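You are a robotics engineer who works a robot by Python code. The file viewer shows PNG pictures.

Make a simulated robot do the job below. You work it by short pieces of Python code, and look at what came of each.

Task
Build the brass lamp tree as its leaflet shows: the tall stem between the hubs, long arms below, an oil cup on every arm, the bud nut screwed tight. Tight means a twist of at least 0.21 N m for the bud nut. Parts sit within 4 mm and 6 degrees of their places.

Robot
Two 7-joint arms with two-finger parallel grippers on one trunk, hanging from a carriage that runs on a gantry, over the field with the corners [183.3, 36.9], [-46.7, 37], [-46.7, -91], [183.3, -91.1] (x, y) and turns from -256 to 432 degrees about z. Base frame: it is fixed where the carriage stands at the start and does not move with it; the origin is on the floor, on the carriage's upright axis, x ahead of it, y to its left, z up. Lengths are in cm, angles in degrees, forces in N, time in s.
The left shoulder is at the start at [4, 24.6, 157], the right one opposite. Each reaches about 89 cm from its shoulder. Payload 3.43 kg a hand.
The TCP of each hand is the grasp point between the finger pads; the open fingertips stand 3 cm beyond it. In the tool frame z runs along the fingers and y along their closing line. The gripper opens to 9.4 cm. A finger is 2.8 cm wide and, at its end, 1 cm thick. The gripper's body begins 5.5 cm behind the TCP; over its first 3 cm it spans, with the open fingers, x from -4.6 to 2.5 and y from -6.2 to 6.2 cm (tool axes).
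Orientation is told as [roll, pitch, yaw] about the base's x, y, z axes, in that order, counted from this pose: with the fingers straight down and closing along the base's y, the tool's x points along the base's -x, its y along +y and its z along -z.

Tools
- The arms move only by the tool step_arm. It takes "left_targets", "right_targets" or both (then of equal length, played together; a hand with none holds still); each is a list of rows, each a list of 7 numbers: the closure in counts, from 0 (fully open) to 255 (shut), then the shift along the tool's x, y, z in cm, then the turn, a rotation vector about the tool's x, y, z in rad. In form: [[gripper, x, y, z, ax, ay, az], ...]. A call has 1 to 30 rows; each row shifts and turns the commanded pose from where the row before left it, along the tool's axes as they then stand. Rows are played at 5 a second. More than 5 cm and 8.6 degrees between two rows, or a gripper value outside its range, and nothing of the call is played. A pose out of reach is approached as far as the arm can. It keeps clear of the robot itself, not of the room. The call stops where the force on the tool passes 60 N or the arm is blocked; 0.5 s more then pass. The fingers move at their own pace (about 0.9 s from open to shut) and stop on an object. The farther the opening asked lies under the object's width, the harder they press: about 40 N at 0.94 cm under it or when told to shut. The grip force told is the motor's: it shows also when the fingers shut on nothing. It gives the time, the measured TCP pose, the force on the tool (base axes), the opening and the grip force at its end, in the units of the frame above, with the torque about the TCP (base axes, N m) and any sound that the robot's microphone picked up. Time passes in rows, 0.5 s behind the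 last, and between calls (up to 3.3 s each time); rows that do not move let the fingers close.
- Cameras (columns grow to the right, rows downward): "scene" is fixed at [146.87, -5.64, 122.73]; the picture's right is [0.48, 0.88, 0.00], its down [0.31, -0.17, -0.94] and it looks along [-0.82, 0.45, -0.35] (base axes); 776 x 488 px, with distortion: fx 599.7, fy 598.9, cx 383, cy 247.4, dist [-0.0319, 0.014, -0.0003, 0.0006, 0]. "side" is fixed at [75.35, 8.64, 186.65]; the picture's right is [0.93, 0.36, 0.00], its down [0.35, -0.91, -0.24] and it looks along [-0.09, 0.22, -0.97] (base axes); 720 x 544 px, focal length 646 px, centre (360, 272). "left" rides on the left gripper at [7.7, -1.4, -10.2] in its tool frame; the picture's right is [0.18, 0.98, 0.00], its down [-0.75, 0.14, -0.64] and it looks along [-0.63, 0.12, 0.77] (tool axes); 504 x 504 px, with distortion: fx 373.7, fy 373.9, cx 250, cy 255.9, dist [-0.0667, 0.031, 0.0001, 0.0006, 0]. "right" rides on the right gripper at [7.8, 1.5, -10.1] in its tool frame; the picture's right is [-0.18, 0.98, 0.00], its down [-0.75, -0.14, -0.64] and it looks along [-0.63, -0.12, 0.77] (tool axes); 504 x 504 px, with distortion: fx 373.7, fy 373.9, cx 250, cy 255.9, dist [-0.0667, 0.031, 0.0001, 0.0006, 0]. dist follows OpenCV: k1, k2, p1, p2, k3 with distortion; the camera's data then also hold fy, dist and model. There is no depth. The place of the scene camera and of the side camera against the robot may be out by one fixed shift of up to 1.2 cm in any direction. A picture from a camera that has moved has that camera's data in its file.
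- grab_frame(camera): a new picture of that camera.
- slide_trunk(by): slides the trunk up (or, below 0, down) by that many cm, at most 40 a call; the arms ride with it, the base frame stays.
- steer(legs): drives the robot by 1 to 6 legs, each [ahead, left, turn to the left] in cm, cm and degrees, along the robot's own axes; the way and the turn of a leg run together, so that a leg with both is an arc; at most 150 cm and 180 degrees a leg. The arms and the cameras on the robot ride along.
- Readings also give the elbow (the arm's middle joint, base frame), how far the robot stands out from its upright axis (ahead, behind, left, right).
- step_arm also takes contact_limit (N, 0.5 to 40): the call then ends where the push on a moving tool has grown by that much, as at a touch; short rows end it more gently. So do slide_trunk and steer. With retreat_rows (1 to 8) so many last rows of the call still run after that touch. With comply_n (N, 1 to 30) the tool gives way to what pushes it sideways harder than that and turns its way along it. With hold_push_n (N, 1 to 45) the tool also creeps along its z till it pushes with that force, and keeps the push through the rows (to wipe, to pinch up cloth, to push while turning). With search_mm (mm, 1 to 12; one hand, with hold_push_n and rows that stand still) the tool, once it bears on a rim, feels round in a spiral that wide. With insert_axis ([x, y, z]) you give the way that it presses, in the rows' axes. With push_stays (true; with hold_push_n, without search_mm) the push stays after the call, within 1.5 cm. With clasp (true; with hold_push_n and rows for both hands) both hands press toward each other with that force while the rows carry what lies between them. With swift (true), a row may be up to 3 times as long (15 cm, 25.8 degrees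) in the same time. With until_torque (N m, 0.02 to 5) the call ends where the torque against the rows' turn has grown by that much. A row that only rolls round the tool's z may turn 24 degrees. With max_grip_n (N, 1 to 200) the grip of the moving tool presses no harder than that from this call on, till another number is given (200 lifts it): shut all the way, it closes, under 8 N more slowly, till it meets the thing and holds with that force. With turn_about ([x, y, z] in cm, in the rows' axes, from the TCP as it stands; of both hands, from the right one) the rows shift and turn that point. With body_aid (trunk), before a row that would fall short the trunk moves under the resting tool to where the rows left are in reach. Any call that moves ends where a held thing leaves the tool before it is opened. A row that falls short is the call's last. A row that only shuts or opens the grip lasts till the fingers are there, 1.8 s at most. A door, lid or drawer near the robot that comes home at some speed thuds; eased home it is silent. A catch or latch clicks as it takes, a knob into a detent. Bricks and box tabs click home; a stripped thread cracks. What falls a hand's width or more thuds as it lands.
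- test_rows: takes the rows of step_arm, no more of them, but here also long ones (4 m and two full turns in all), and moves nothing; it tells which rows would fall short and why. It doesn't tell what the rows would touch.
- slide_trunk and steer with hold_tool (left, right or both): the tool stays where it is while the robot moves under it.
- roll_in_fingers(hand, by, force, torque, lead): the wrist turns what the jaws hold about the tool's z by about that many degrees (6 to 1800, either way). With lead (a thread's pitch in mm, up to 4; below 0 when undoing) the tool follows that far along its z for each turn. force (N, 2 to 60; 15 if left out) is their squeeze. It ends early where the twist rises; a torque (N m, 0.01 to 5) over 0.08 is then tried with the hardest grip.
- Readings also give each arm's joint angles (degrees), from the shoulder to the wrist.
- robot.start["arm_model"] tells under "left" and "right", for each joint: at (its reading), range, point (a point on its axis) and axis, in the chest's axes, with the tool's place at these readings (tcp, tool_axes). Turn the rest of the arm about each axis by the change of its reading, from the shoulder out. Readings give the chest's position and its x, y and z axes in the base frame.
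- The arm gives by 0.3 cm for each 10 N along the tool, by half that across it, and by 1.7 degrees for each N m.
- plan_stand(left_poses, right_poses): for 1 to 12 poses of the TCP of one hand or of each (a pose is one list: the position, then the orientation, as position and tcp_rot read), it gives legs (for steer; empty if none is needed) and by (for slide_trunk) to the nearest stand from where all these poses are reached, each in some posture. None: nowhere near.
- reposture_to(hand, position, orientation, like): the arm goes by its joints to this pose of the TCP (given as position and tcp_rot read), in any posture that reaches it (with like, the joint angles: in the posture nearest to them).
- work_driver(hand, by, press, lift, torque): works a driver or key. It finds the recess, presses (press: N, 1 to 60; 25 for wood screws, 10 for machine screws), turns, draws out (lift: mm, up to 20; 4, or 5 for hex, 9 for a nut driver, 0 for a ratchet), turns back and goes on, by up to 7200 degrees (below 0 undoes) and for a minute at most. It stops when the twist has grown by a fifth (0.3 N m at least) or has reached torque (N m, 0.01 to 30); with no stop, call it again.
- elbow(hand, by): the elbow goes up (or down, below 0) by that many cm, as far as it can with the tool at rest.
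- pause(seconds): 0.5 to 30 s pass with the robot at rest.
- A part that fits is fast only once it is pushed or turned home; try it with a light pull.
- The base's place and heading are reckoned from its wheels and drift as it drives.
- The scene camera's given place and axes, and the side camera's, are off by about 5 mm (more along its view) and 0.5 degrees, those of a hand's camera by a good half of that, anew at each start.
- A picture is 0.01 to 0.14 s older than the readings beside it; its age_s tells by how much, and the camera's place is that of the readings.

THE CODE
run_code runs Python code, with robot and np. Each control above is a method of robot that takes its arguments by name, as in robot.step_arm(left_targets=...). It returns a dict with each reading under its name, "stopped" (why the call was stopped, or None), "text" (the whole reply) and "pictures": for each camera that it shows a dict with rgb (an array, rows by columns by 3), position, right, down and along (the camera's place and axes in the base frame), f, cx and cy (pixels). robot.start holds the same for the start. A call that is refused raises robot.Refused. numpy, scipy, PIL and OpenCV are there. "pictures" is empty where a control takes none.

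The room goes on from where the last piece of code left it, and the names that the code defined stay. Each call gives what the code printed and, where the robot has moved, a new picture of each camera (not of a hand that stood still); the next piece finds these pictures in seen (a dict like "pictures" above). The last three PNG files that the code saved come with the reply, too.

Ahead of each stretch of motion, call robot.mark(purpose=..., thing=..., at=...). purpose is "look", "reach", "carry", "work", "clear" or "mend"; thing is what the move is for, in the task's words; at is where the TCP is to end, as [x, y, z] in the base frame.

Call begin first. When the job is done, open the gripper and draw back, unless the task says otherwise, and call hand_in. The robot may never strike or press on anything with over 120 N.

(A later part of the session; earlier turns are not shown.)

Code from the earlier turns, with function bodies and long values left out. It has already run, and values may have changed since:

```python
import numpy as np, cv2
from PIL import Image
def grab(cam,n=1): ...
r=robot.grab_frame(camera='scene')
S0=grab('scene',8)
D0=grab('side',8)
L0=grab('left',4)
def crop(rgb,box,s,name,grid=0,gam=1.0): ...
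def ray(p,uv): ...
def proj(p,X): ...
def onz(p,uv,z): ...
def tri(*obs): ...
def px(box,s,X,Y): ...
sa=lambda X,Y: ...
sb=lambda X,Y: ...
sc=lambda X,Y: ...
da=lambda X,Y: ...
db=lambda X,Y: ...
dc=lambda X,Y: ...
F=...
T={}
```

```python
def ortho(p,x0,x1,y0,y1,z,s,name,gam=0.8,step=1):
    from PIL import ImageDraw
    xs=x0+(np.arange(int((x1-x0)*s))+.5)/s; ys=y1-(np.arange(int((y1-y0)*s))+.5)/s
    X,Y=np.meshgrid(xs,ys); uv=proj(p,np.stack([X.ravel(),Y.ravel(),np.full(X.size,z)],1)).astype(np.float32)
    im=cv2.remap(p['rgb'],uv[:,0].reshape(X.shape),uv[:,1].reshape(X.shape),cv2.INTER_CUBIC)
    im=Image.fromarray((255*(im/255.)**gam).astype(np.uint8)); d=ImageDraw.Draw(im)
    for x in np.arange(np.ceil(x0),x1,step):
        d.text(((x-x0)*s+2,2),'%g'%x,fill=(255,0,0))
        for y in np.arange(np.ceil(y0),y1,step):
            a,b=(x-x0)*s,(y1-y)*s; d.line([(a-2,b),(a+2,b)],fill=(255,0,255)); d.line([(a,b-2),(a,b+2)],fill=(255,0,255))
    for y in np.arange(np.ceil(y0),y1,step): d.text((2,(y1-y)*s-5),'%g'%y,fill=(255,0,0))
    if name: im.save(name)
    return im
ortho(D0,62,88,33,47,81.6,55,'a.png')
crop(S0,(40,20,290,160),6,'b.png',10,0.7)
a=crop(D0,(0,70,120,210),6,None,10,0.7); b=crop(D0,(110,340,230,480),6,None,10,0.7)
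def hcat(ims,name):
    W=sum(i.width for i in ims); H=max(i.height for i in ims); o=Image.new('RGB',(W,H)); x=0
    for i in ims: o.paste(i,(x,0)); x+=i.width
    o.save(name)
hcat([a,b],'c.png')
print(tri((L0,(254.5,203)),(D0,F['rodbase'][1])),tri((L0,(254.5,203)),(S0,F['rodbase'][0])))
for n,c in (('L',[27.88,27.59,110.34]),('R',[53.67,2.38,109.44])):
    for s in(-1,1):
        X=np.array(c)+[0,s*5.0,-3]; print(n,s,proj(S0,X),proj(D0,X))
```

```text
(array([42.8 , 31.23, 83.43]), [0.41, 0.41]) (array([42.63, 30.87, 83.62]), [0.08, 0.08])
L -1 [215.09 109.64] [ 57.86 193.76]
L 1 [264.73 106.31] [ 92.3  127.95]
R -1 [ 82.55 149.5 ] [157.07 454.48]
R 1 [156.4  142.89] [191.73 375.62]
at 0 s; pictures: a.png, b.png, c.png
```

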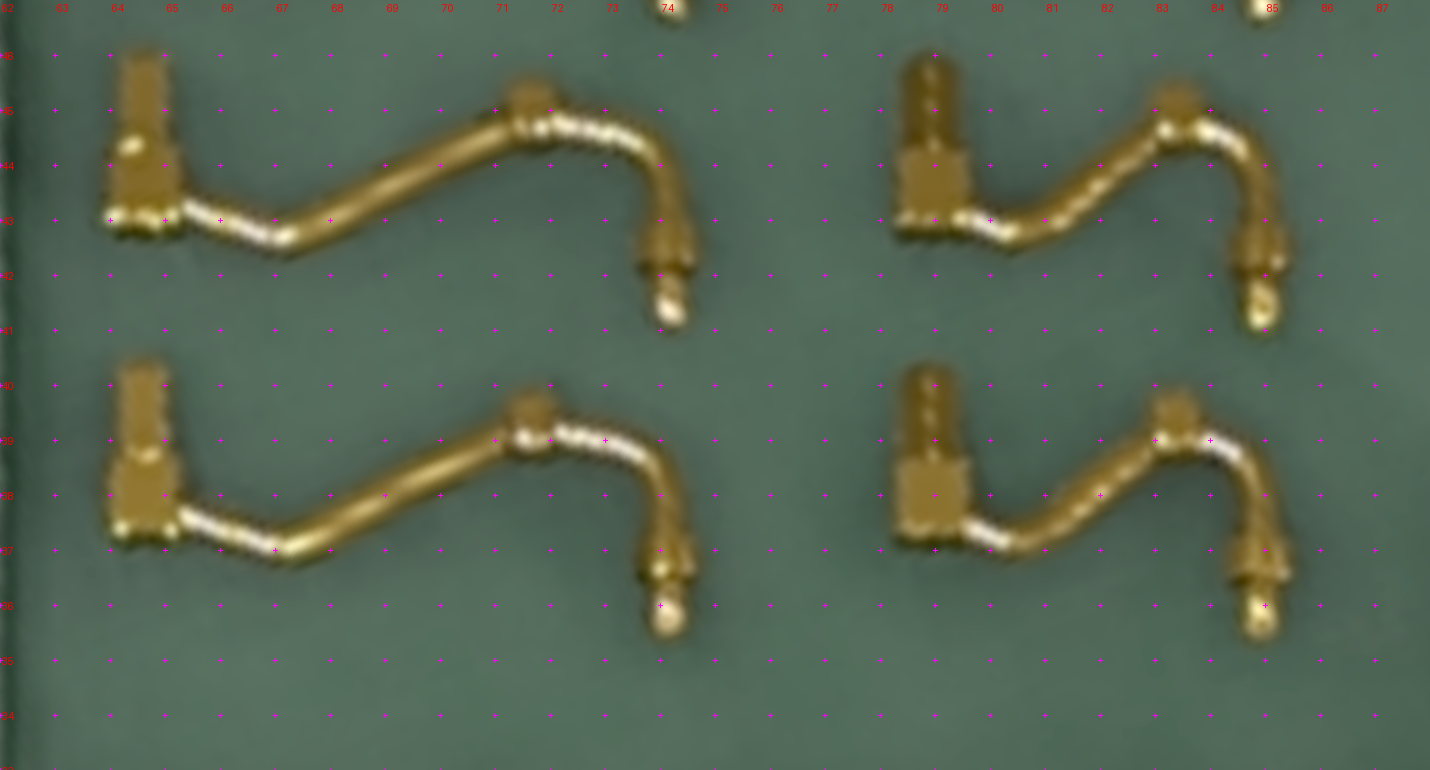

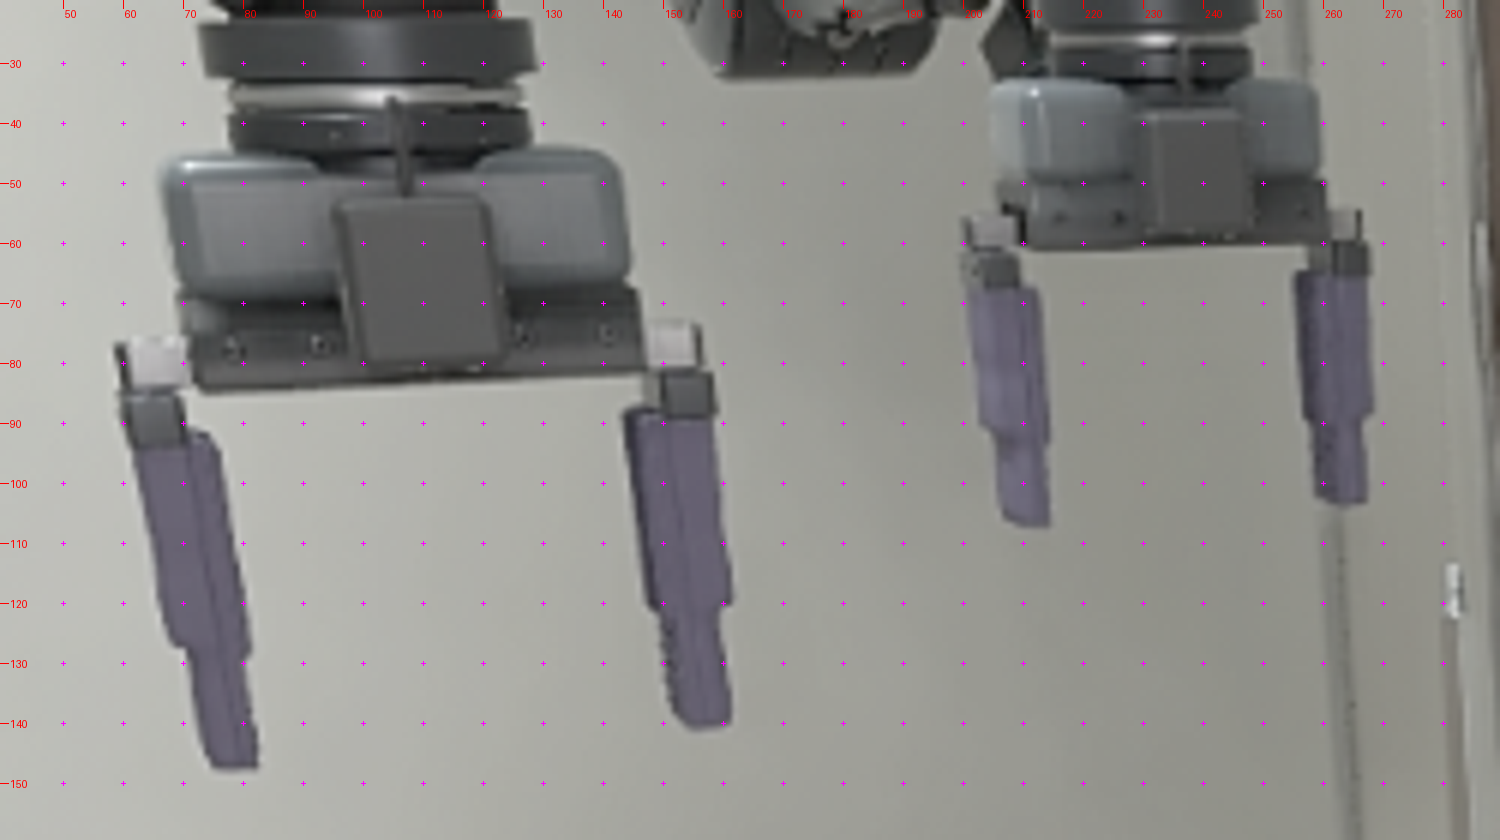

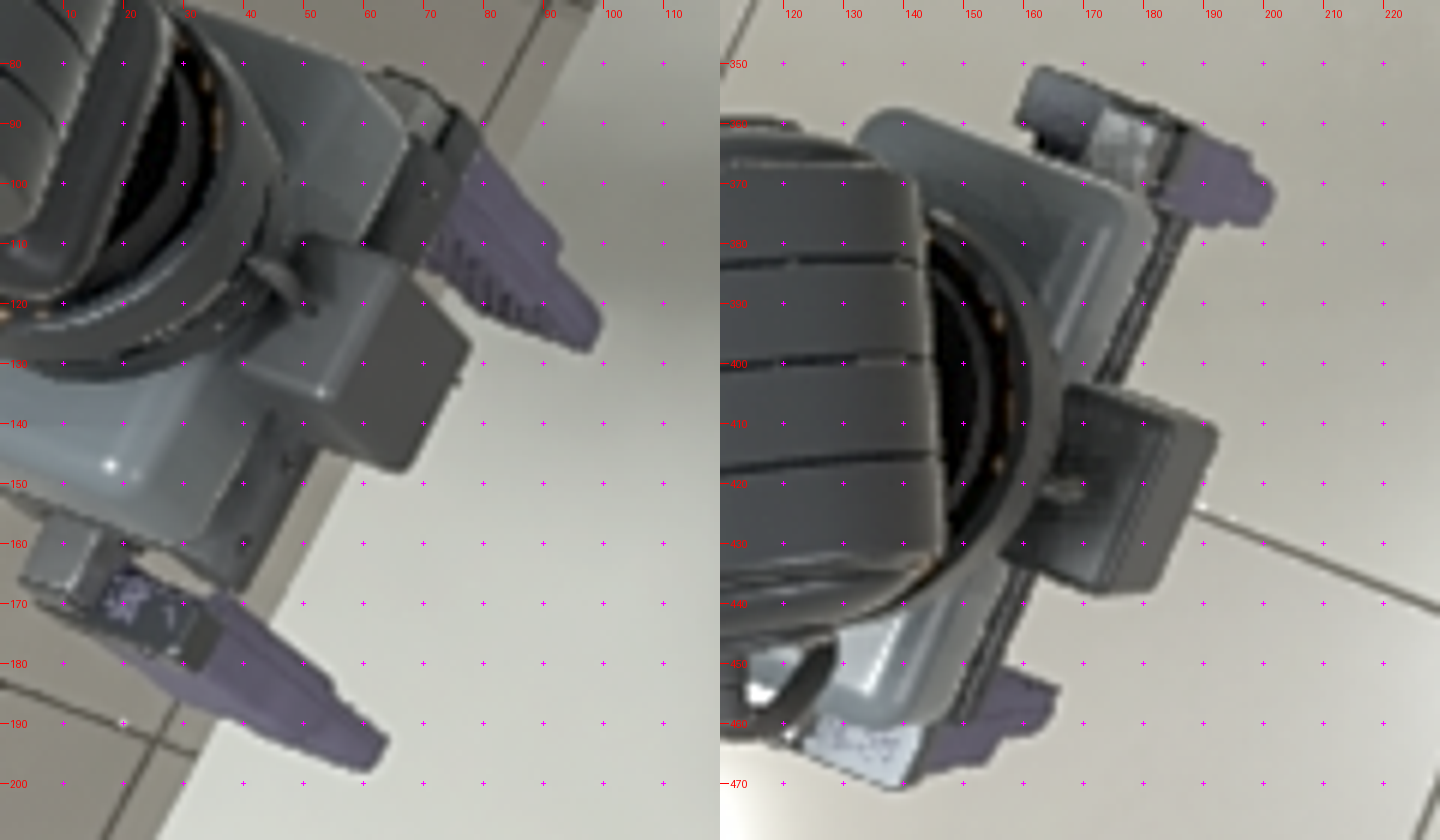

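```python
from scipy.spatial.transform import Rotation as Ro
R0=np.diag([-1.,1,-1])
R0p=grab('right',4)
AM=robot.start['arm_model']
def camR(p): return np.stack([p['right'],p['down'],p['along']],1)
HC={}
for h,p in (('left',L0),('right',R0p)):
    t=np.array(AM[h]['tcp'])+[0,0,157.0]
    HC[h]=(R0.T@(p['position']-t),R0.T@camR(p)); print(h,HC[h][0],np.round(HC[h][1],4).tolist())
def toolcam(h,p):
    q=dict(p); q['position']=HC[h][0]; q['right'],q['down'],q['along']=HC[h][1].T; return q
def planeview(p,O,ex,ey,r,s,name=None,gam=0.6,step=1):
    from PIL import ImageDraw
    x0,x1,y0,y1=r
    xs=x0+(np.arange(int((x1-x0)*s))+.5)/s; ys=y1-(np.arange(int((y1-y0)*s))+.5)/s
    X,Y=np.meshgrid(xs,ys); W=np.array(O,float)+X.reshape(-1,1)*np.array(ex)+Y.reshape(-1,1)*np.array(ey)
    uv=proj(p,W).astype(np.float32)
    im=cv2.remap(p['rgb'],uv[:,0].reshape(X.shape),uv[:,1].reshape(X.shape),cv2.INTER_CUBIC)
    im=Image.fromarray((255*(im/255.)**gam).astype(np.uint8)); d=ImageDraw.Draw(im)
    for x in np.arange(np.ceil(x0),x1,step):
        d.text(((x-x0)*s+2,2),'%g'%x,fill=(255,0,0))
        for y in np.arange(np.ceil(y0),y1,step):
            a,b=(x-x0)*s,(y1-y)*s; d.line([(a-2,b),(a+2,b)],fill=(255,0,255)); d.line([(a,b-2),(a,b+2)],fill=(255,0,255))
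    for y in np.arange(np.ceil(y0),y1,step): d.text((2,(y1-y)*s-5),'%g'%y,fill=(255,0,0))
    if name: im.save(name)
    return im
ims=[]
for h,p in (('left',L0),('right',R0p)):
    for sy in(-1,1):
        ims.append(planeview(toolcam(h,p),[0,sy*4.7,0],[1,0,0],[0,0,1],(-3,3,-6,4),60,gam=0.5))
hcat(ims,'a.png')
crop(D0,(0,330,230,490),6,'b.png',10,0.7)
print(robot.test_rows(right_targets=[[0,0,0,0,0,0,0]])['text'])
print(robot.plan_stand(right_poses=[[92,53,86,0,0,0]]))
```

```text
left [  7.66  -1.46 -10.16] [[0.1848, -0.7537, -0.6308], [0.9828, 0.1415, 0.1188], [-0.0003, -0.6418, 0.7668]]
right [  7.78   1.52 -10.05] [[-0.1838, -0.7534, -0.6314], [0.983, -0.1416, -0.1172], [-0.0011, -0.6422, 0.7666]]
every row is in reach
{'stopped': None, 'text': 'legs: [[52.5, 36.63, 0.0], [0.0, 0.0, 15.0]]\nby: -30.0', 'legs': [[52.5, 36.63, 0.0], [0.0, 0.0, 15.0]], 'by': -30.0, 'pictures': {}}
at 0 s; pictures: scene, side, a.png, b.png
```

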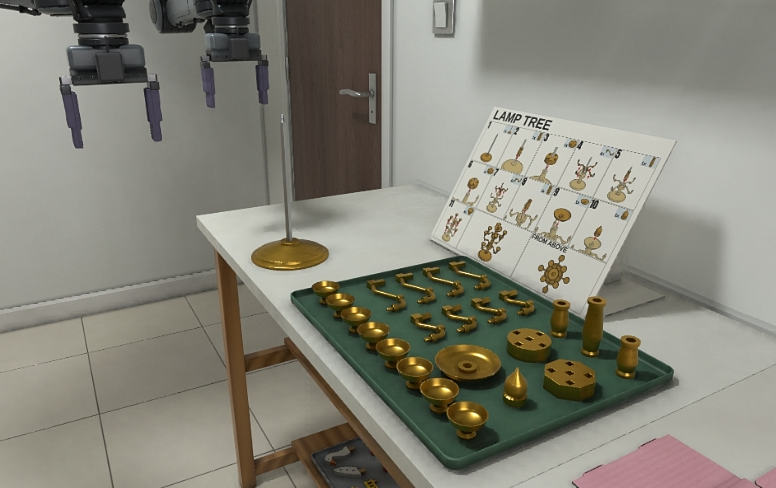

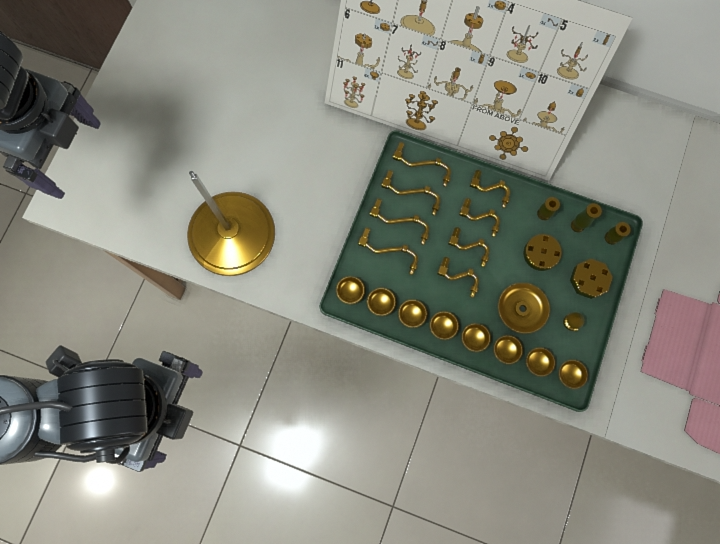

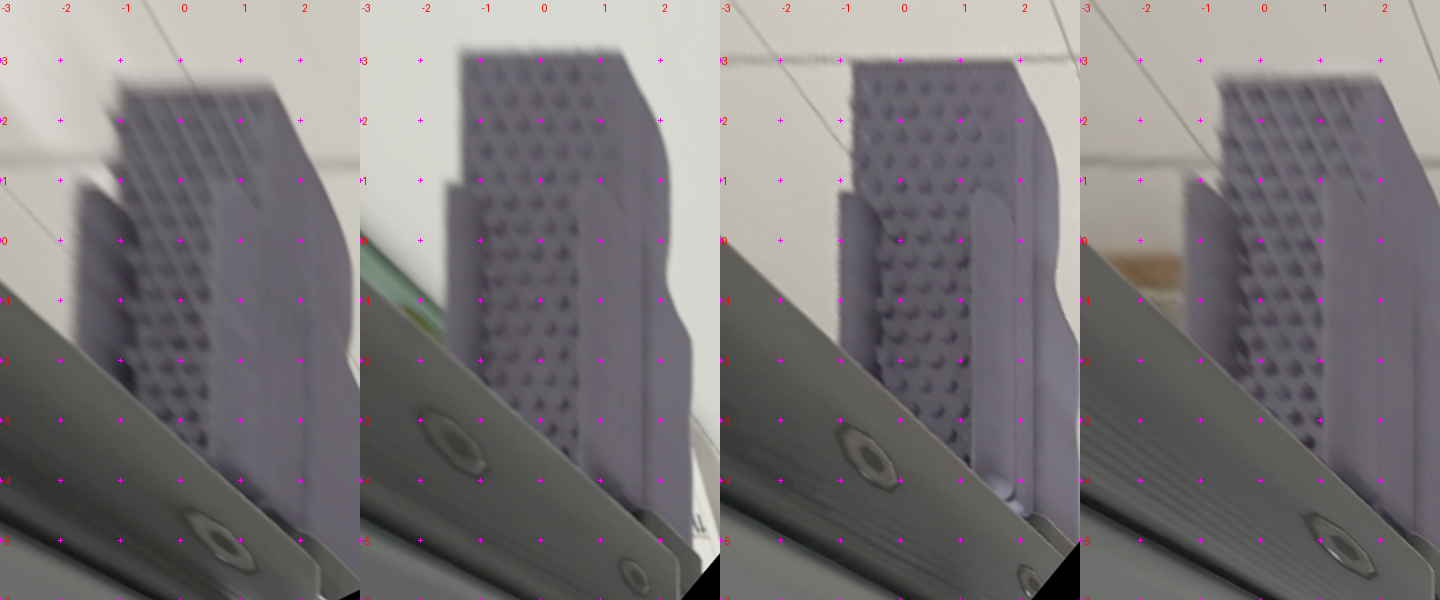

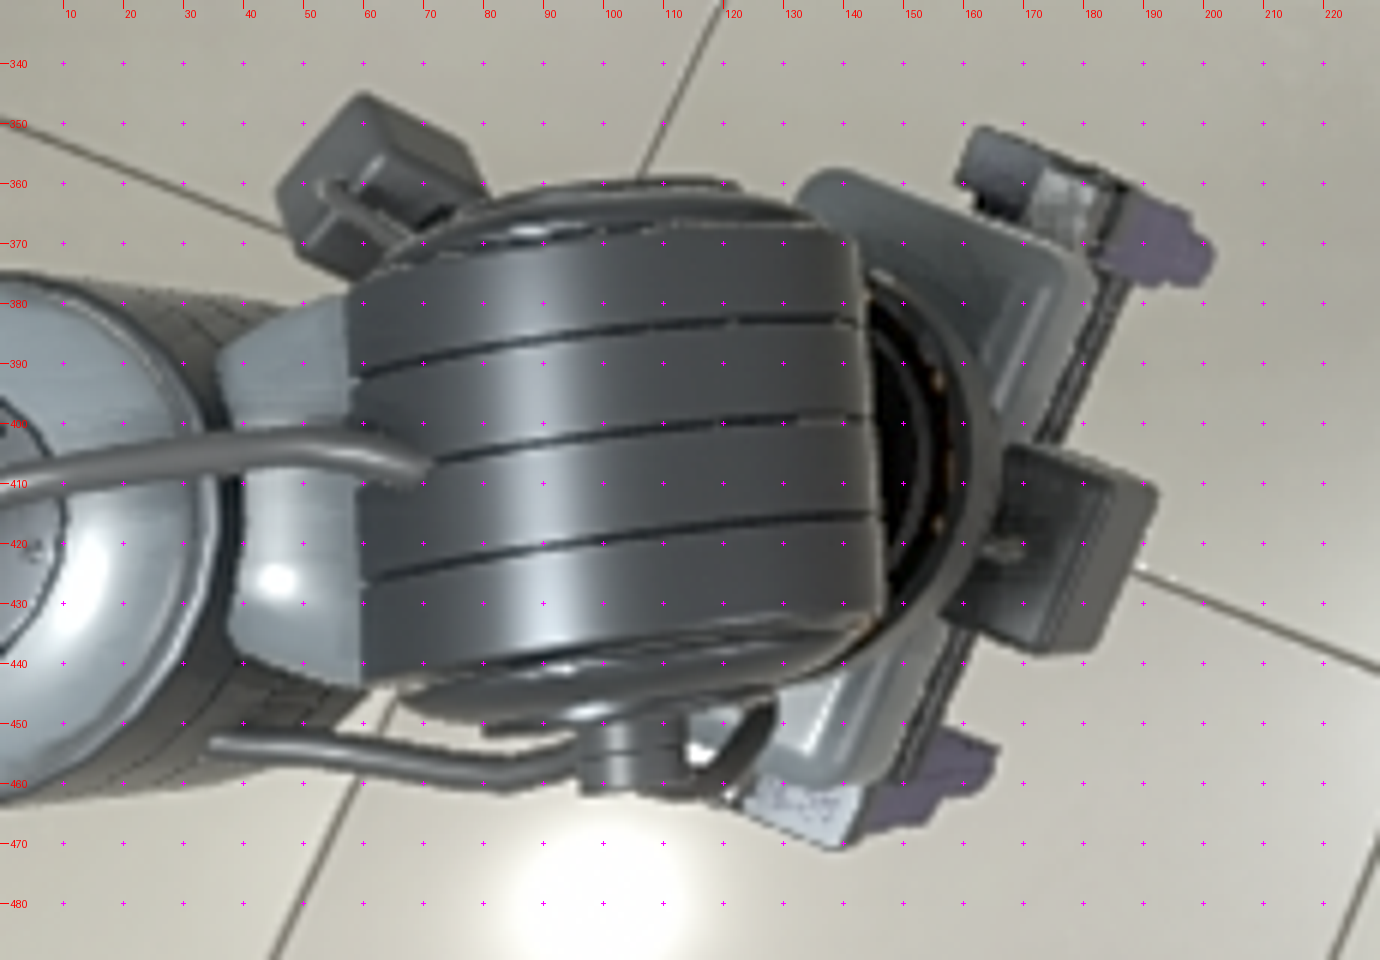

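```python
for k,(a,b) in {'leafBL':((430,239),(324.5,103)),'leafTR':((676.5,140.5),(632,17.5)),'tableFL':((196.5,216),(23,217)),'trayFL':((291,296),(320,310))}.items():
    print(k,tri((S0,a),(D0,b)))
print('leafBR',onz(D0,(549,180),80.4),'tableBL',onz(S0,(418,183),80.4),'wall',onz(D0,(700,120),80.4),'front',onz(D0,(600,437),80.4), 'pink',onz(D0,(662,290),80.4))
cups_px=[(128,126),(282,184),(440,242),(597,302),(756,363),(917,423),(1078,484),(1242,546)]
print('cup8',tri((S0,sa(285,803)),(D0,px((325,265),5,1242,546))),'cup1',tri((S0,sb(156,249)),(D0,px((325,265),5,128,126))))
def skew(a): return np.array([[0,-a[2],a[1]],[a[2],0,-a[0]],[-a[1],a[0],0]])
KM={}
for h in AM:
    m=AM[h]; ax=np.array(m['axis']); ax/=np.linalg.norm(ax,axis=1)[:,None]
    KM[h]=dict(ax=ax,pt=np.array(m['point']),at=np.array(m['at']),rg=np.array(m['range']),tcp=np.array(m['tcp']),R=np.array(m['tool_axes']).T,K=[skew(a) for a in ax])
def fk(h,q):
    m=KM[h]; R=np.eye(3); t=np.zeros(3); pts=[];axs=[]
    d=np.radians(q-m['at'])
    for i in range(7):
        pts.append(R@m['pt'][i]+t); axs.append(R@m['ax'][i])
        K=m['K'][i]; Ri=np.eye(3)+np.sin(d[i])*K+(1-np.cos(d[i]))*K@K
        t=t+R@(m['pt'][i]-Ri@m['pt'][i]); R=R@Ri
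    return R@m['tcp']+t,R@m['R'],np.array(pts),np.array(axs)
def rlog(R):
    return cv2.Rodrigues(R)[0].ravel()
def ik(h,p,R,q0,it=60,mar=3,center=0.3):
    m=KM[h]; q=np.array(q0,float); lo=m['rg'][:,0]+mar; hi=m['rg'][:,1]-mar; q=np.clip(q,lo,hi)
    mid=(lo+hi)/2; half=(hi-lo)/2
    for k in range(it):
        t,Rc,pts,axs=fk(h,q)
        e=np.r_[p-t,20*rlog(R@Rc.T)]
        J=np.vstack([np.cross(axs,t-pts).T,20*axs.T])
        if np.linalg.norm(e)<0.02 and k>it//3: break
        n=np.linalg.norm(e)
        if n>15: e*=15/n
        free=np.ones(7,bool)
        for _ in range(3):
            Jf=J*free
            Jp=Jf.T@np.linalg.inv(Jf@Jf.T+0.5*np.eye(6))
            g=-center*((q-mid)/half)**5*free*(k<it//3)
            dq=np.degrees(Jp@e+(np.eye(7)-Jp@Jf)@g)*free
            bad=((q<=lo+1e-6)&(dq<0))|((q>=hi-1e-6)&(dq>0))
            if not bad.any(): break
            free&=~bad
        q=np.clip(q+dq,lo,hi)
    t,Rc,pts,axs=fk(h,q)
    return q,np.linalg.norm(np.r_[p-t,20*rlog(R@Rc.T)]),pts
def Rz(a): return Ro.from_euler('z',a,degrees=True).as_matrix()
def Ry(a): return Ro.from_euler('y',a,degrees=True).as_matrix()
def Rx(a): return Ro.from_euler('x',a,degrees=True).as_matrix()
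def margin(h,q): rg=KM[h]['rg']; return np.minimum(q-rg[:,0],rg[:,1]-q).min()
rng=np.random.default_rng(0)
def best(h,st,p,R,n=6):
    # st=(x,y,heading,chest z)
    Rb=Rz(st[2]); o=np.array([st[0],st[1],st[3]]); pc=Rb.T@(np.array(p)-o); Rc=Rb.T@R
    out=None
    for i in range(n):
        q0=np.array([20,30,0,70,0,-60,0.])+rng.uniform(-1,1,7)*[30,30,60,20,40,60,170]
        q,e,pts=ik(h,pc,Rc,q0,45)
        if e<0.1:
            m=margin(h,q)
            if out is None or m>out[0]: out=(m,q,pts@Rb.T+o)
    return out
print(fk('right',np.array([0,0,0,0,0,0,0.]))[:3])
import os,time; print(os.cpu_count())
t=time.time(); print(best('right',(65,5,90,140),[92,53,84],R0)); print(time.time()-t)
```

```text
leafBL (array([48.86, 59.64, 80.93]), [0.25, 0.25])
leafTR (array([ 90.83,  74.79, 106.94]), [0.21, 0.21])
tableFL (array([ 8.11, 20.97, 80.55]), [0.39, 0.39])
trayFL (array([62.18, 24.12, 81.33]), [0.26, 0.26])
leafBR [91.12 60.37 80.4 ] tableBL [ 6.17 83.03 80.4 ] wall [113.13  81.09  80.4 ] front [111.45  21.34  80.4 ] pink [114.64  48.2   80.4 ]
cup8 (array([103.68,  28.68,  83.32]), [0.19, 0.19]) cup1 (array([65.8 , 28.7 , 83.55]), [0.24, 0.24])
(array([  4.  , -24.62, -89.  ]), array([[-1., -0., -0.],
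       [-0.,  1.,  0.],
       [ 0.,  0., -1.]]), array([[  4.  , -17.32,   0.  ],
       [  4.  , -24.62,   0.  ],
       [  4.  , -24.61, -10.16],
       [  7.13, -24.62, -33.88],
       [  3.99, -24.62, -62.18],
       [  4.  , -24.62, -70.  ],
       [  4.  , -24.62, -75.5 ]]))
2
(np.float64(26.340289897899122), array([ 11.17,   3.34,   7.87,  76.51, -41.33, -87.38, 122.93]), array([[ 82.32,   9.  , 140.  ],
       [ 89.62,   9.  , 140.  ],
       [ 90.21,  10.97, 130.05],
       [ 92.02,  18.59, 107.44],
       [ 96.25,  46.45, 103.35],
       [ 92.  ,  53.  , 103.  ],
       [ 92.  ,  53.  ,  97.5 ]]))
0.10897970199584961
at 0 s; pictures: none, as the robot has not moved
```

```python
def Rt(beta,theta):
    b,t=np.radians([beta,theta]); z=np.array([np.sin(t)*np.cos(b),np.sin(t)*np.sin(b),-np.cos(t)]); x=np.array([np.cos(t)*np.cos(b),np.cos(t)*np.sin(b),np.sin(t)])
    return np.stack([x,np.cross(z,x),z],1)
def armframe(alpha):
    u=Rz(alpha)[:,0]; w=np.array([0,0,1.]); return np.stack([u,np.cross(w,u),w],1)
LY=np.stack([[1,0,0],[0,0,1],[0,-1,0.]],1)
def griprel(gam,s):
    g=np.radians(gam); x=s*np.array([np.cos(g),0,-np.sin(g)]); z=np.array([0,-1.,0]); return np.stack([x,np.cross(z,x),z],1)
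C=np.array([42.8,31.1,0])
def inspose(alpha,long,s,dz=0):
    A=armframe(alpha); g=25 if long else 37
    p=C+A@np.array([6.9 if long else 5.1,2.5,0])+[0,0,(91.2 if long else 101.2)+dz]
    return p,A@griprel(g,s)
def fm(b): return '  --' if b is None else '%4.0f'%b[0]
t=time.time()
for st in [(65,10,90,140),(55,15,90,135),(55,25,90,140),(45,10,90,135)]:
    print(st)
    for h in('right','left'):
        for s in(1,-1):
            print(' ',h,s,'pick',fm(best(h,st,[69,38,84],LY@griprel(25,s),3)),fm(best(h,st,[69,55,84],LY@griprel(25,s),3)),fm(best(h,st,[82,55,84],LY@griprel(37,s),3)),
              'long',' '.join(fm(best(h,st,*inspose(a,True,s),4)) for a in (0,90,180,270)),'short',' '.join(fm(best(h,st,*inspose(a,False,s),4)) for a in (45,135,225,315)))
print(time.time()-t)
```

```text
(65, 10, 90, 140)
  right 1 pick   25   16   24 long   --   --   --   40 short   --   --   26   32
  right -1 pick   25   18   23 long   --   --   --   40 short   --   --   25   30
  left 1 pick   24   17   -- long   --   45   16   -- short   22   30   10   --
  left -1 pick   24   11   -- long   --   27   --   -- short   --   17    9   --
(55, 15, 90, 135)
  right 1 pick   21   17   21 long   --   --   --   39 short   --   --   --   31
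  right -1 pick   21   21   17 long   --   --   --   39 short   --   --   31   30
  left 1 pick   16    5   -- long   --   42   16   -- short   27    4    3   --
  left -1 pick   17    6   -- long   --   37   14   -- short   --   13    3   --
(55, 25, 90, 140)
  right 1 pick   23   26   19 long   --   --   --   47 short   --   --   36   35
  right -1 pick   22   26   24 long    3   --   --   48 short   --   --   25   28
  left 1 pick   17   11   -- long    8   46    7   -- short   29   --   --   --
  left -1 pick   22   13   -- long   --   22    4   -- short   --   --   --   --
(45, 10, 90, 135)
  right 1 pick   19   20   18 long    3   --   --   35 short   --   --   18   28
  right -1 pick   20   17   18 long   --   --   13   34 short   --   --   19   15
  left 1 pick   --   --   -- long   --   30   23   -- short   23   13   --   --
  left -1 pick   --   --   -- long    3   --   24   -- short   29   10   --   --
12.715527296066284
at 0 s; pictures: none, as the robot has not moved
```

```python
def fkv(h,Q):
    m=KM[h]; N=len(Q); R=np.tile(np.eye(3),(N,1,1)); t=np.zeros((N,3)); pts=np.zeros((N,7,3)); axs=np.zeros((N,7,3))
    d=np.radians(Q-m['at'])
    for i in range(7):
        pts[:,i]=R@m['pt'][i]+t; axs[:,i]=R@m['ax'][i]
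        K=m['K'][i]; Ri=np.eye(3)+np.sin(d[:,i])[:,None,None]*K+(1-np.cos(d[:,i]))[:,None,None]*(K@K)
        R=R@Ri; t=pts[:,i]-R@m['pt'][i]
    return R@m['tcp']+t,R@m['R'],pts,axs
def ikv(h,Pp,RR,Q,it=45,mar=2):
    m=KM[h]; lo=m['rg'][:,0]+mar; hi=m['rg'][:,1]-mar; Q=np.clip(Q,lo,hi); mid=(lo+hi)/2; half=(hi-lo)/2
    for k in range(it+1):
        t,Rc,pts,axs=fkv(h,Q)
        e=np.c_[Pp-t,20*Ro.from_matrix(RR@Rc.transpose(0,2,1)).as_rotvec()]
        n=np.linalg.norm(e,axis=1)
        if k==it: break
        e*=np.minimum(1,15/(n+1e-9))[:,None]
        J=np.concatenate([np.cross(axs,t[:,None]-pts),20*axs],2).transpose(0,2,1)
        mg=np.minimum(Q-lo,hi-Q)
        g=-0.25*np.sign(Q-mid)*np.exp(-mg/15)*(k<it-8)
        w=np.clip(mg/8,0.05,1)
        Jw=J*w[:,None,:]
        A=Jw@J.transpose(0,2,1)+0.3*np.eye(6)
        rhs=e-(J@g[:,:,None])[:,:,0]
        dq=g+(Jw.transpose(0,2,1)@np.linalg.solve(A,rhs[:,:,None]))[:,:,0]
        Q=np.clip(Q+np.degrees(dq),lo,hi)
    return Q,n,pts
def bestv(h,sts,poses,ns=4):
    Pp=[];RR=[]
    for st in sts:
        Rb=Rz(st[2]); o=np.array([st[0],st[1],st[3]])
        for p,R in poses:
            Pp+= [Rb.T@(np.array(p)-o)]*ns; RR+=[Rb.T@R]*ns
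    N=len(Pp); Q=np.array([20,30,0,70,0,-40,0.])+rng.uniform(-1,1,(N,7))*[30,30,60,20,40,60,0]
    Q[:,6]=np.tile(np.linspace(-130,130,ns),N//ns)
    Q,e,pts=ikv(h,np.array(Pp),np.array(RR),Q)
    rg=KM[h]['rg']; mg=np.minimum(Q-rg[:,0],rg[:,1]-Q).min(1); mg[e>0.15]=-1
    mg=mg.reshape(len(sts),len(poses),ns); Q=Q.reshape(len(sts),len(poses),ns,7)
    i=mg.argmax(2)
    return mg.max(2),np.take_along_axis(Q,i[:,:,None,None],2)[:,:,0]
als=[25,70,115,160,205,250,295,340]
poses=[inspose(a,(a-25)%90==0,1) for a in als]
sts=[(x,y,hd,z) for x in(45,55,65) for y in(5,15,25) for hd in(75,90,105) for z in (130,142,152)]
t=time.time()
ML,QL=bestv('left',sts,poses); MR,QR=bestv('right',sts,poses); print(time.time()-t)
M=np.maximum(ML,MR).reshape(27,3,8).max(1)
for i in np.argsort(-M.min(1))[:12]:
    print(sts[3*i][:3],'L',ML.reshape(27,3,8)[i].max(0).astype(int),'R',MR.reshape(27,3,8)[i].max(0).astype(int))
```

```text
1.6942012310028076
(55, 15, 90) L [23 40 52 26 13 -1 -1  4] R [-1 -1 -1 -1 23 47 46 26]
(45, 15, 75) L [37 39 48 20  2 -1 -1 17] R [-1 -1 -1 12 36 43 37 28]
(45, 25, 90) L [36 45 50 19  3 -1 -1  7] R [-1 -1 -1  2 21 51 50 30]
(45, 15, 105) L [15 44 52 40 13 -1 -1 -1] R [-1 -1 -1 -1 23 43 47 33]
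(55, 25, 90) L [29 49 50 15  8 -1 -1 21] R [-1 -1 -1 -1 20 47 40 31]
(65, 25, 105) L [13 34 50 26 19  2 -1 -1] R [-1 -1 -1 -1 -1 35 40 22]
(45, 25, 75) L [37 40 38 11 -1 -1 -1 25] R [-1 -1 -1  7 28 48 39 22]
(65, 15, 90) L [11 43 48 19 11 -1 -1 -1] R [-1 -1 -1 -1  5 39 41 23]
(45, 5, 105) L [11 46 57 46 21 -1 -1 -1] R [-1 -1 -1 -1 32 46 45 34]
(55, 15, 75) L [32 50 45 10  2 -1 -1  6] R [-1 -1 -1 -1 30 40 40 20]
(55, 5, 90) L [ 9 42 57 29 16 -1 -1 -1] R [-1 -1 -1 -1 22 47 46 17]
(55, 5, 105) L [ 8 46 44 42 24 -1 -1 -1] R [-1 -1 -1 -1 19 43 57 42]
at 0 s; pictures: none, as the robot has not moved
```

```python
def table(h,st3,poses,zs=(120,128,136,144,152,160),show=True,names=None):
    M,Q=bestv(h,[(*st3,z) for z in zs],poses)
    if show:
        if names is not None: print('     ',' '.join('%4s'%n for n in names))
        for z,m in zip(zs,M): print(h[0],z,' '.join('%4d'%v if v>=0 else '   .' for v in m))
    return M,Q
st3=(55,13,90)
bs=list(range(0,360,30))
for nm,p,th in (('stem pick',[98,53,85],50),('hub pick',[93.4,45,83],50),('rod top',[42.8,31.1,113],50),('rod low',[42.8,31.1,89],50)):
    print(nm); table('right',st3,[(p,Rt(b,th)) for b in bs],names=bs)
print('arms')
pk=[([69,38,84],LY@griprel(25,1)),([69,55,84],LY@griprel(25,1)),([82,38,84],LY@griprel(37,1)),([82,55,84],LY@griprel(37,1))]
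for h in ('left','right'): table(h,st3,pk+poses,names=['L1','L4','S1','S4']+als)
```

```text
stem pick
         0   30   60   90  120  150  180  210  240  270  300  330
r 120    .   16   12   17   27    .    7    8    .    .    .    .
r 128    3   24   24   27   28   35   10    .    .    .    7    .
r 136   12   31   38   40   49   25   18    8    .    .    .    2
r 144   23   38   47   54   41   35   22    .    .    .   11   12
r 152   38   35   51   58   43   27    .    .    .    .    .   17
r 160    .   27   33   29    .    .    .    .    .    .    .    .
hub pick
         0   30   60   90  120  150  180  210  240  270  300  330
r 120    .    8    5    7   17   18   22    9    2    .    .    .
r 128    .    6   19   15   27   34    .    .    9    .    2    .
r 136    7   22   30   35   41   24   12   19    .   12    .    .
r 144   17   31   32   44   50   25   20   23    .    .    2    8
r 152   32   43   39   38   47   33   24    .    .    .   16   26
r 160    .   28   33   35   18    .    .    .    .    .    .    .
rod top
         0   30   60   90  120  150  180  210  240  270  300  330
r 120    .    .    .    .    5    .    .    9    .    .    6    .
r 128    .    .    .    .    .    .    .    9   23    .    .    .
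r 136    .    .    .    .    5    .    2    .    .    .    .    .
r 144    .    .    .    3   15    7    9   19    .    .    .    .
r 152    .    .    .    6   23   18   19   27    .    .    .    .
r 160    .    .    .    7   19   21   27    .   20    .    .    .
rod low
         0   30   60   90  120  150  180  210  240  270  300  330
r 120    .    .    .    3   15    7    9   19   26    .    .    .
r 128    .    .    .    6   23   18   19   27   28    .    .    .
r 136    .    .    .    7   20   21   27   25   20    .    .    .
r 144    .    .    2   10   16   23   26   23   15    .    .    .
r 152    .    .    .    7   25   26   25   20   11    .    .    .
r 160    .    .    .    .   16   29   19   14    .    .    .    .
arms
        L1   L4   S1   S4   25   70  115  160  205  250  295  340
l 120    .    2    .    .   31   10    9    .    2    .    .    9
l 128    5    4    .    .    .   20   23    .    8    .    .    .
l 136   14    5    .    .   13   33   28   15   10    .    .    .
l 144   14    2    .    .    .   38   43   26   12    .    .    .
l 152   10    .    .    .    .   49   52   26    2    .    .    .
l 160    .    .    .    .    .   39    9   32    .    .    .    .
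        L1   L4   S1   S4   25   70  115  160  205  250  295  340
r 120    3   21    .   17    .    .    .    .   25    .   17   33
r 128   14   22   11   21    .    .    .    .   24    8   31   32
r 136   22   18   21   18    .    .    .    .   19   22   46    .
r 144   36   27   30   31    .    .    .    .   11   36   48    .
r 152   40   33   45   34    .    .    .    .    .   48   36    .
r 160   39   21   55   29    .    .    .    .    .   39    .    .
at 0 s; pictures: none, as the robot has not moved
```

```python
def armposes(s):
    return [([69,38,84],LY@griprel(25,s)),([69,44,84],LY@griprel(25,s)),([82,38,84],LY@griprel(37,s)),([82,44,84],LY@griprel(37,s))]+[inspose(a,(a-25)%90==0,s) for a in als]
zs=(122,130,138,146,154)
st3s=[(x,y,hd) for x in(48,56,64) for y in(8,16,24) for hd in(60,75,90)]
sts=[(*s,z) for s in st3s for z in zs]
res={}
t=time.time()
for h in('left','right'):
    for s in(1,-1):
        res[h,s]=bestv(h,sts,armposes(s))[0].reshape(len(st3s),len(zs),-1).max(1)
print(time.time()-t)
sc_=[]
for i,st in enumerate(st3s):
    tot=[]
    for j,a in enumerate(als):
        lg=(a-25)%90==0
        tot.append(max((min(res[k][i][4+j],res[k][i][0 if lg else 2],res[k][i][1 if lg else 3]),k[0][0]+'%+d'%k[1]) for k in res))
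    sc_.append((min(t[0] for t in tot),st,tot))
for m,st,tot in sorted(sc_,key=lambda a:-a[0])[:10]: print(st,' '.join('%3d%s'%t for t in tot))
```

```text
9.295345067977905
(56, 8, 60)  32l-1  15l+1  33l+1  12l+1  18r+1  24r+1  18r+1  15l+1
(64, 16, 75)  24l+1  16l+1  34l+1  10l+1  17r+1  38r+1  28r+1  14l-1
(64, 24, 90)  23l-1  12l-1  30l-1  10l+1  11l+1  38r+1  36r+1  28r+1
(64, 24, 60)  35l-1  25l-1  19l+1  10l-1  29r-1  37r+1  30r+1  20l-1
(56, 16, 60)  32l+1  14l-1  32l+1   8l+1  25r-1  32r+1  25r-1  14l-1
(64, 16, 90)  20l-1   8l-1  26l+1   8l-1  16l+1  39r-1  38r+1  28r+1
(64, 8, 75)  16l-1  14l+1  31l+1  14l+1  13r+1  29r+1  20r-1   8r+1
(64, 16, 60)  31l+1  26l-1  25l-1   8l+1  20r-1  29r+1  20r-1  15l+1
(64, 24, 75)  28l+1  19l-1  28l-1   7l+1  20r+1  41r+1  35r-1  16l-1
(56, 24, 60)  32l-1  13l-1  30l-1   7r-1  33r+1  39r+1  33r+1  13l-1
at 0 s; pictures: none, as the robot has not moved
```

```python
G={
'stemP':[[([x,53,85],Rt(b,50)) for x in(92,104)] for b in(75,90,105)],
'hubP':[[([93.4,45,83],Rt(99,50))]],
'rod':[[([42.8,31.1,z],Rt(b,50)) for z in(88,114)] for b in(115,160,205)],
'armP':[[([69,38,84],LY@griprel(25,1)),([69,55,84],LY@griprel(25,1)),([82,55,84],LY@griprel(37,1)),([82,38,84],LY@griprel(37,1))]],
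'insL':[[inspose(295,True,1,dz) for dz in(0,7)]],
'insS':[[inspose(a,False,1,dz) for dz in(0,6)] for a in(250,295,340)],
'cupP':[[([x,28.7,85],Rt(180+90,0)) for x in(66,104)]],
'nut':[[([42.8,31.1,z],Rt(b,0)) for z in(112,)] for b in(0,270)],
}
st3s=[(x,y,hd) for x in(48,56,64,72) for y in(-2,5,12) for hd in(90,100,110,120)]
zs=(142,148,154)
sts=[(*s,z) for s in st3s for z in zs]
t=time.time(); R_={}
for k,alts in G.items():
    R_[k]=np.stack([bestv('right',sts,a)[0].min(1) for a in alts],1)
R_['Lrod']=bestv('left',sts,[([42.8,31.1,z],Rt(270,0)) for z in(106,114)])[0].min(1)[:,None]
print(time.time()-t)
tot=np.stack([v.max(1) for v in R_.values()],1)
for i in np.argsort(-tot.min(1))[:14]:
    print(sts[i],' '.join('%s%s'%(k,v[i].astype(int)) for k,v in R_.items()))
```

```text
5.2585694789886475
(48, 12, 100, 154) stemP[46 38 19] hubP[39] rod[17  8 16] armP[37] insL[39] insS[26 43 -1] cupP[38] nut[15 15] Lrod[13]
(64, -2, 110, 154) stemP[48 45 40] hubP[43] rod[16 30 27] armP[19] insL[12] insS[37 40 -1] cupP[34] nut[14 12] Lrod[15]
(64, -2, 110, 148) stemP[52 50 56] hubP[46] rod[16 23 33] armP[32] insL[39] insS[40 45 -1] cupP[33] nut[15 13] Lrod[10]
(64, 12, 120, 154) stemP[30 36 33] hubP[30] rod[ 5 21 24] armP[41] insL[37] insS[33 45 34] cupP[34] nut[12  3] Lrod[7]
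(72, 12, 120, 154) stemP[33 29 31] hubP[33] rod[-1 22 26] armP[37] insL[24] insS[20 38 22] cupP[10] nut[6 6] Lrod[16]
(56, -2, 120, 142) stemP[36 38 25] hubP[28] rod[ 3 -1 13] armP[13] insL[43] insS[19 29 34] cupP[15] nut[22 -1] Lrod[6]
(56, 12, 110, 154) stemP[39 41 43] hubP[38] rod[ 2 13 19] armP[33] insL[42] insS[27 43 28] cupP[23] nut[13  2] Lrod[5]
(72, 12, 120, 142) stemP[19 27 10] hubP[21] rod[-1 20 24] armP[25] insL[43] insS[30 33 38] cupP[6] nut[ 5 -1] Lrod[5]
(72, 12, 120, 148) stemP[17 22 27] hubP[29] rod[-1 25 30] armP[27] insL[37] insS[27 42 32] cupP[35] nut[ 5 -1] Lrod[10]
(72, 12, 110, 154) stemP[35 38 42] hubP[39] rod[-1 16  8] armP[35] insL[16] insS[-1 32  4] cupP[36] nut[4 4] Lrod[9]
(56, 12, 100, 154) stemP[44 48 42] hubP[43] rod[17 17  2] armP[40] insL[38] insS[45 49 16] cupP[39] nut[2 2] Lrod[2]
(64, 12, 100, 154) stemP[39 41 42] hubP[45] rod[ 5 26 13] armP[35] insL[25] insS[33 38 11] cupP[40] nut[5 5] Lrod[2]
(56, -2, 120, 154) stemP[40 35 16] hubP[45] rod[15 14 26] armP[41] insL[43] insS[36 49 -1] cupP[41] nut[2 2] Lrod[13]
(48, 5, 110, 148) stemP[38 39 43] hubP[34] rod[ 5 -1 10] armP[28] insL[47] insS[26 35 -1] cupP[24] nut[15 -1] Lrod[2]
at 0 s; pictures: none, as the robot has not moved
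```

```python
G={
'stemP':[[([x,53,85],Rt(90,50)) for x in(92,104)]],
'rod':[[([42.8,31.1,z],Rt(b,50)) for z in(88,114)] for b in(135,160,195)],
'armP':[[([69,38,84],LY@griprel(25,1)),([69,55,84],LY@griprel(25,1)),([82,55,84],LY@griprel(37,1)),([82,38,84],LY@griprel(37,1))]],
'insL':[[inspose(295,True,1,dz) for dz in(0,7)]],
'insS':[[inspose(250,False,1,dz) for dz in(0,6)]],
'cupP':[[([x,28.7,85],Rt(180,0)) for x in(66,104)]],
}
st3s=[(x,y,hd) for x in(52,58,64) for y in(-6,-2,2,6) for hd in(95,102,110,117)]
zs=(147,151,155)
sts=[(*s,z) for s in st3s for z in zs]
t=time.time(); R_={}
for k,alts in G.items():
    R_[k]=np.stack([bestv('right',sts,a,6)[0].min(1) for a in alts],1)
R_['Lrod']=bestv('left',sts,[([42.8,31.1,z],Rt(270,0)) for z in(107,)],6)[0].min(1)[:,None]
print(time.time()-t)
tot=np.stack([v.max(1) for v in R_.values()],1)
for i in np.argsort(-tot.min(1))[:16]:
    print(sts[i],' '.join('%s%s'%(k,v[i].astype(int)) for k,v in R_.items()))
```

```text
5.689129829406738
(64, -2, 117, 155) stemP[43] rod[29 27 34] armP[30] insL[20] insS[37] cupP[29] Lrod[19]
(64, 2, 117, 155) stemP[48] rod[27 25 32] armP[39] insL[32] insS[38] cupP[25] Lrod[19]
(64, -2, 117, 151) stemP[54] rod[25 22 30] armP[39] insL[40] insS[43] cupP[30] Lrod[19]
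(64, 2, 110, 155) stemP[49] rod[23 28 -1] armP[30] insL[20] insS[31] cupP[32] Lrod[18]
(64, -2, 117, 147) stemP[48] rod[20 17 26] armP[31] insL[46] insS[36] cupP[22] Lrod[18]
(64, -2, 110, 151) stemP[57] rod[28 26 35] armP[31] insL[33] insS[32] cupP[33] Lrod[18]
(64, 6, 117, 155) stemP[46] rod[25 24 28] armP[40] insL[34] insS[34] cupP[22] Lrod[18]
(64, -6, 110, 147) stemP[60] rod[25 26 37] armP[30] insL[39] insS[41] cupP[18] Lrod[18]
(64, 6, 110, 155) stemP[48] rod[19 26 31] armP[39] insL[28] insS[35] cupP[27] Lrod[17]
(58, -2, 117, 155) stemP[34] rod[19 20 28] armP[34] insL[34] insS[47] cupP[35] Lrod[17]
(58, -2, 110, 155) stemP[32] rod[26 23 31] armP[25] insL[23] insS[44] cupP[32] Lrod[16]
(58, -2, 117, 151) stemP[45] rod[17 14 23] armP[40] insL[45] insS[39] cupP[27] Lrod[16]
(64, -2, 110, 147) stemP[49] rod[24 22 32] armP[28] insL[41] insS[39] cupP[22] Lrod[15]
(64, 2, 117, 147) stemP[33] rod[19 15 22] armP[27] insL[49] insS[36] cupP[23] Lrod[15]
(58, 6, 95, 155) stemP[42] rod[23 25 27] armP[25] insL[23] insS[41] cupP[37] Lrod[14]
(64, 6, 102, 155) stemP[44] rod[18 27 24] armP[25] insL[16] insS[33] cupP[32] Lrod[14]
at 0 s; pictures: none, as the robot has not moved
```

```python
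def sols(h,st,p,R,ns=24):
    Rb=Rz(st[2]); o=np.array([st[0],st[1],st[3]])
    Q=np.array([20,30,0,70,0,-40,0.])+rng.uniform(-1,1,(ns,7))*[30,30,70,20,40,60,0]; Q[:,6]=np.linspace(-150,150,ns)
    Q,e,pts=ikv(h,np.tile(Rb.T@(np.array(p)-o),(ns,1)),np.tile(Rb.T@R,(ns,1,1)),Q,70)
    rg=KM[h]['rg']; mg=np.minimum(Q-rg[:,0],rg[:,1]-Q).min(1); out=[]
    for i in np.argsort(-mg):
        if e[i]<0.15 and all(abs(Q[i]-q).max()>50 for q,_,_ in out): out.append((Q[i],mg[i],pts[i]@Rb.T+o))
    return out
st=(64,-1,112,152)
for nm,p,R in [('stem90',[92,53,85],Rt(90,50)),('stem110',[92,53,85],Rt(110,50)),('hub120',[93,46,83],Rt(120,50)),('rodT136',[42.8,31,114],Rt(136,50)),('rodL136',[42.8,31,88],Rt(136,50)),('rodT160',[42.8,31,114],Rt(160,50)),('rodL160',[42.8,31,88],Rt(160,50)),('rodT195',[42.8,31,114],Rt(195,50)),('rodL195',[42.8,31,88],Rt(195,50)),
   ('armP',[69,38,84],LY@griprel(25,1)),('ins295',*inspose(295,True,1)),('ins250',*inspose(250,False,1))]:
    for q,m,pts in sols('right',st,p,R): print(nm,q.round(0),'m%.0f'%m,'elbow',pts[3].round(0))
for q,m,pts in sols('left',st,[42.8,31.1,107],Rt(295,0)): print('Lrod',q.round(0),m,pts[3].round(0))
```

```text
stem90 [  -6.   40.  -44.   67.   27.  -18. -114.] m57 elbow [104.  19. 125.]
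stem90 [  4. -15.  64.  67. -25. -17. 150.] m8 elbow [ 79.  13. 119.]
stem90 [ 36. -15. 123.  66. -35. -38. 100.] m8 elbow [ 73.  27. 124.]
stem110 [   0.   48.  -57.   64.   23.   -3. -112.] m60 elbow [106.  22. 127.]
stem110 [  6.  -6.  70.  59. -44. -26. 140.] m17 elbow [ 83.  16. 118.]
hub120 [  -5.   48.  -60.   62.   28.    7. -117.] m55 elbow [107.  20. 127.]
hub120 [ -4.  -1.  64.  55. -54. -19. 143.] m22 elbow [ 88.  12. 118.]
hub120 [ 20.  -6. 114.  55. -54. -56. 103.] m17 elbow [ 81.  21. 120.]
rodT136 [  53.   19. -110.  116.   30.  -77. -118.] m28 elbow [ 83.  39. 131.]
rodT136 [-12.  -4. -54. 114.  49. -49. 149.] m19 elbow [ 83.   5. 119.]
rodL136 [  21.    7.  -98.   64.   35.  -35. -129.] m30 elbow [ 82.  24. 120.]
rodL136 [-14. -15. -25.  68.  11.  -9. 162.] m8 elbow [ 78.   3. 120.]
rodT160 [  33.   30.  -79.  118.  -10.  -54. -125.] m26 elbow [ 92.  33. 126.]
rodT160 [-22. -13. -27. 118. -11. -60. 157.] m10 elbow [ 81.  -0. 121.]
rodL160 [  27.   15.  -96.   69.   16.  -19. -133.] m38 elbow [ 85.  28. 122.]
rodL160 [-11. -11. -17.  69. -16. -19. 153.] m12 elbow [ 80.   6. 119.]
rodT195 [  45.   32.  -76.  110.  -39.  -18. -126.] m34 elbow [ 91.  38. 131.]
rodL195 [  42.   14. -108.   61.   -4.    8. -136.] m36 elbow [ 82.  34. 126.]
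rodL195 [  7.  -6. -13.  53. -49. -28. 147.] m17 elbow [ 79.  17. 119.]
armP [ -2.  16. -23.  77. -34. -65. -38.] m39 elbow [ 92.  17. 119.]
armP [ 31.  32. -79.  74. -48. -37.  19.] m36 elbow [ 93.  33. 126.]
ins295 [ 26.  12. -92.  41.  -2.  62.  88.] m35 elbow [ 84.  27. 122.]
ins295 [ 19. -15.  85.  12. -50. -88. -45.] m8 elbow [ 76.  20. 120.]
ins295 [  30.  -15.   89.   12.   50.  -88. -135.] m8 elbow [ 74.  25. 123.]
ins250 [  4.  19. -78.  81.  33.  19.  74.] m42 elbow [ 92.  18. 119.]
Lrod [   0.    3.  -31.  109.   10. -108.   24.] 7.258205787374152 [ 38.  -4. 118.]
Lrod [ 102.    3. -143.  107.  -37.   -2. -170.] 2.0 [ 27.  25. 157.]
Lrod [ 68.  23. -96. 102. -79. -23. 170.] 2.0 [ 19.  17. 139.]
at 0 s; pictures: none, as the robot has not moved
```

```python
th=np.radians(112); b=(th/2)/np.sin(th/2)*(Rz(-56)@[64,-1,0]); print(b)
robot.mark(purpose='reach',thing='short stem',at=[41.5,47.9,109.4])
r=robot.steer(legs=[[float(b[0]),float(b[1]),112.0]])
print(r['text']); RD=r
print({k:(v['position'],camR(v)) for k,v in r['pictures'].items()})
```

```text
[ 41.21 -63.21   0.  ]
time: 5.1
left_position: [29.08, 14.05, 110.2]
left_tcp_rot: [0.1, 0.0, 108.9]
left_ft_force: [0.1, 0.3, 0.6]
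left_ft_torque: [0.01, -0.01, 0.01]
left_grip_width: 9.39
left_finger_force: 0.0
left_joint angles: [-25.8, -1.2, 4.4, 127.2, 4.4, -101.4, -8.8]
left_elbow: [44.0, -18.9, 125.28]
right_position: [44.39, 46.55, 109.38]
right_tcp_rot: [0.0, 0.0, 109.1]
right_ft_force: [-0.6, -0.2, 0.2]
right_ft_torque: [0.0, -0.01, -0.03]
right_grip_width: 9.39
right_finger_force: 0.0
right_joint angles: [28.2, -14.4, -24.7, 61.4, -1.2, -92.8, 29.5]
right_elbow: [71.08, 22.4, 129.7]
trunk travel left (down, up): [-72.3, 5.8]
robot x, y, heading: [64.07, -3.29, 108.6]
stands out: [58.9, 14.2, 33.7, 31.6]
chest position: [64.18, -3.33, 157.08]
chest axes: [[-0.3261, 0.9453, 0.0001], [-0.9453, -0.3261, 0.0], [0.0001, -0.0001, 1.0]]
cut short: leg 1
{}
at 5 s; pictures: scene, right, left, side
```

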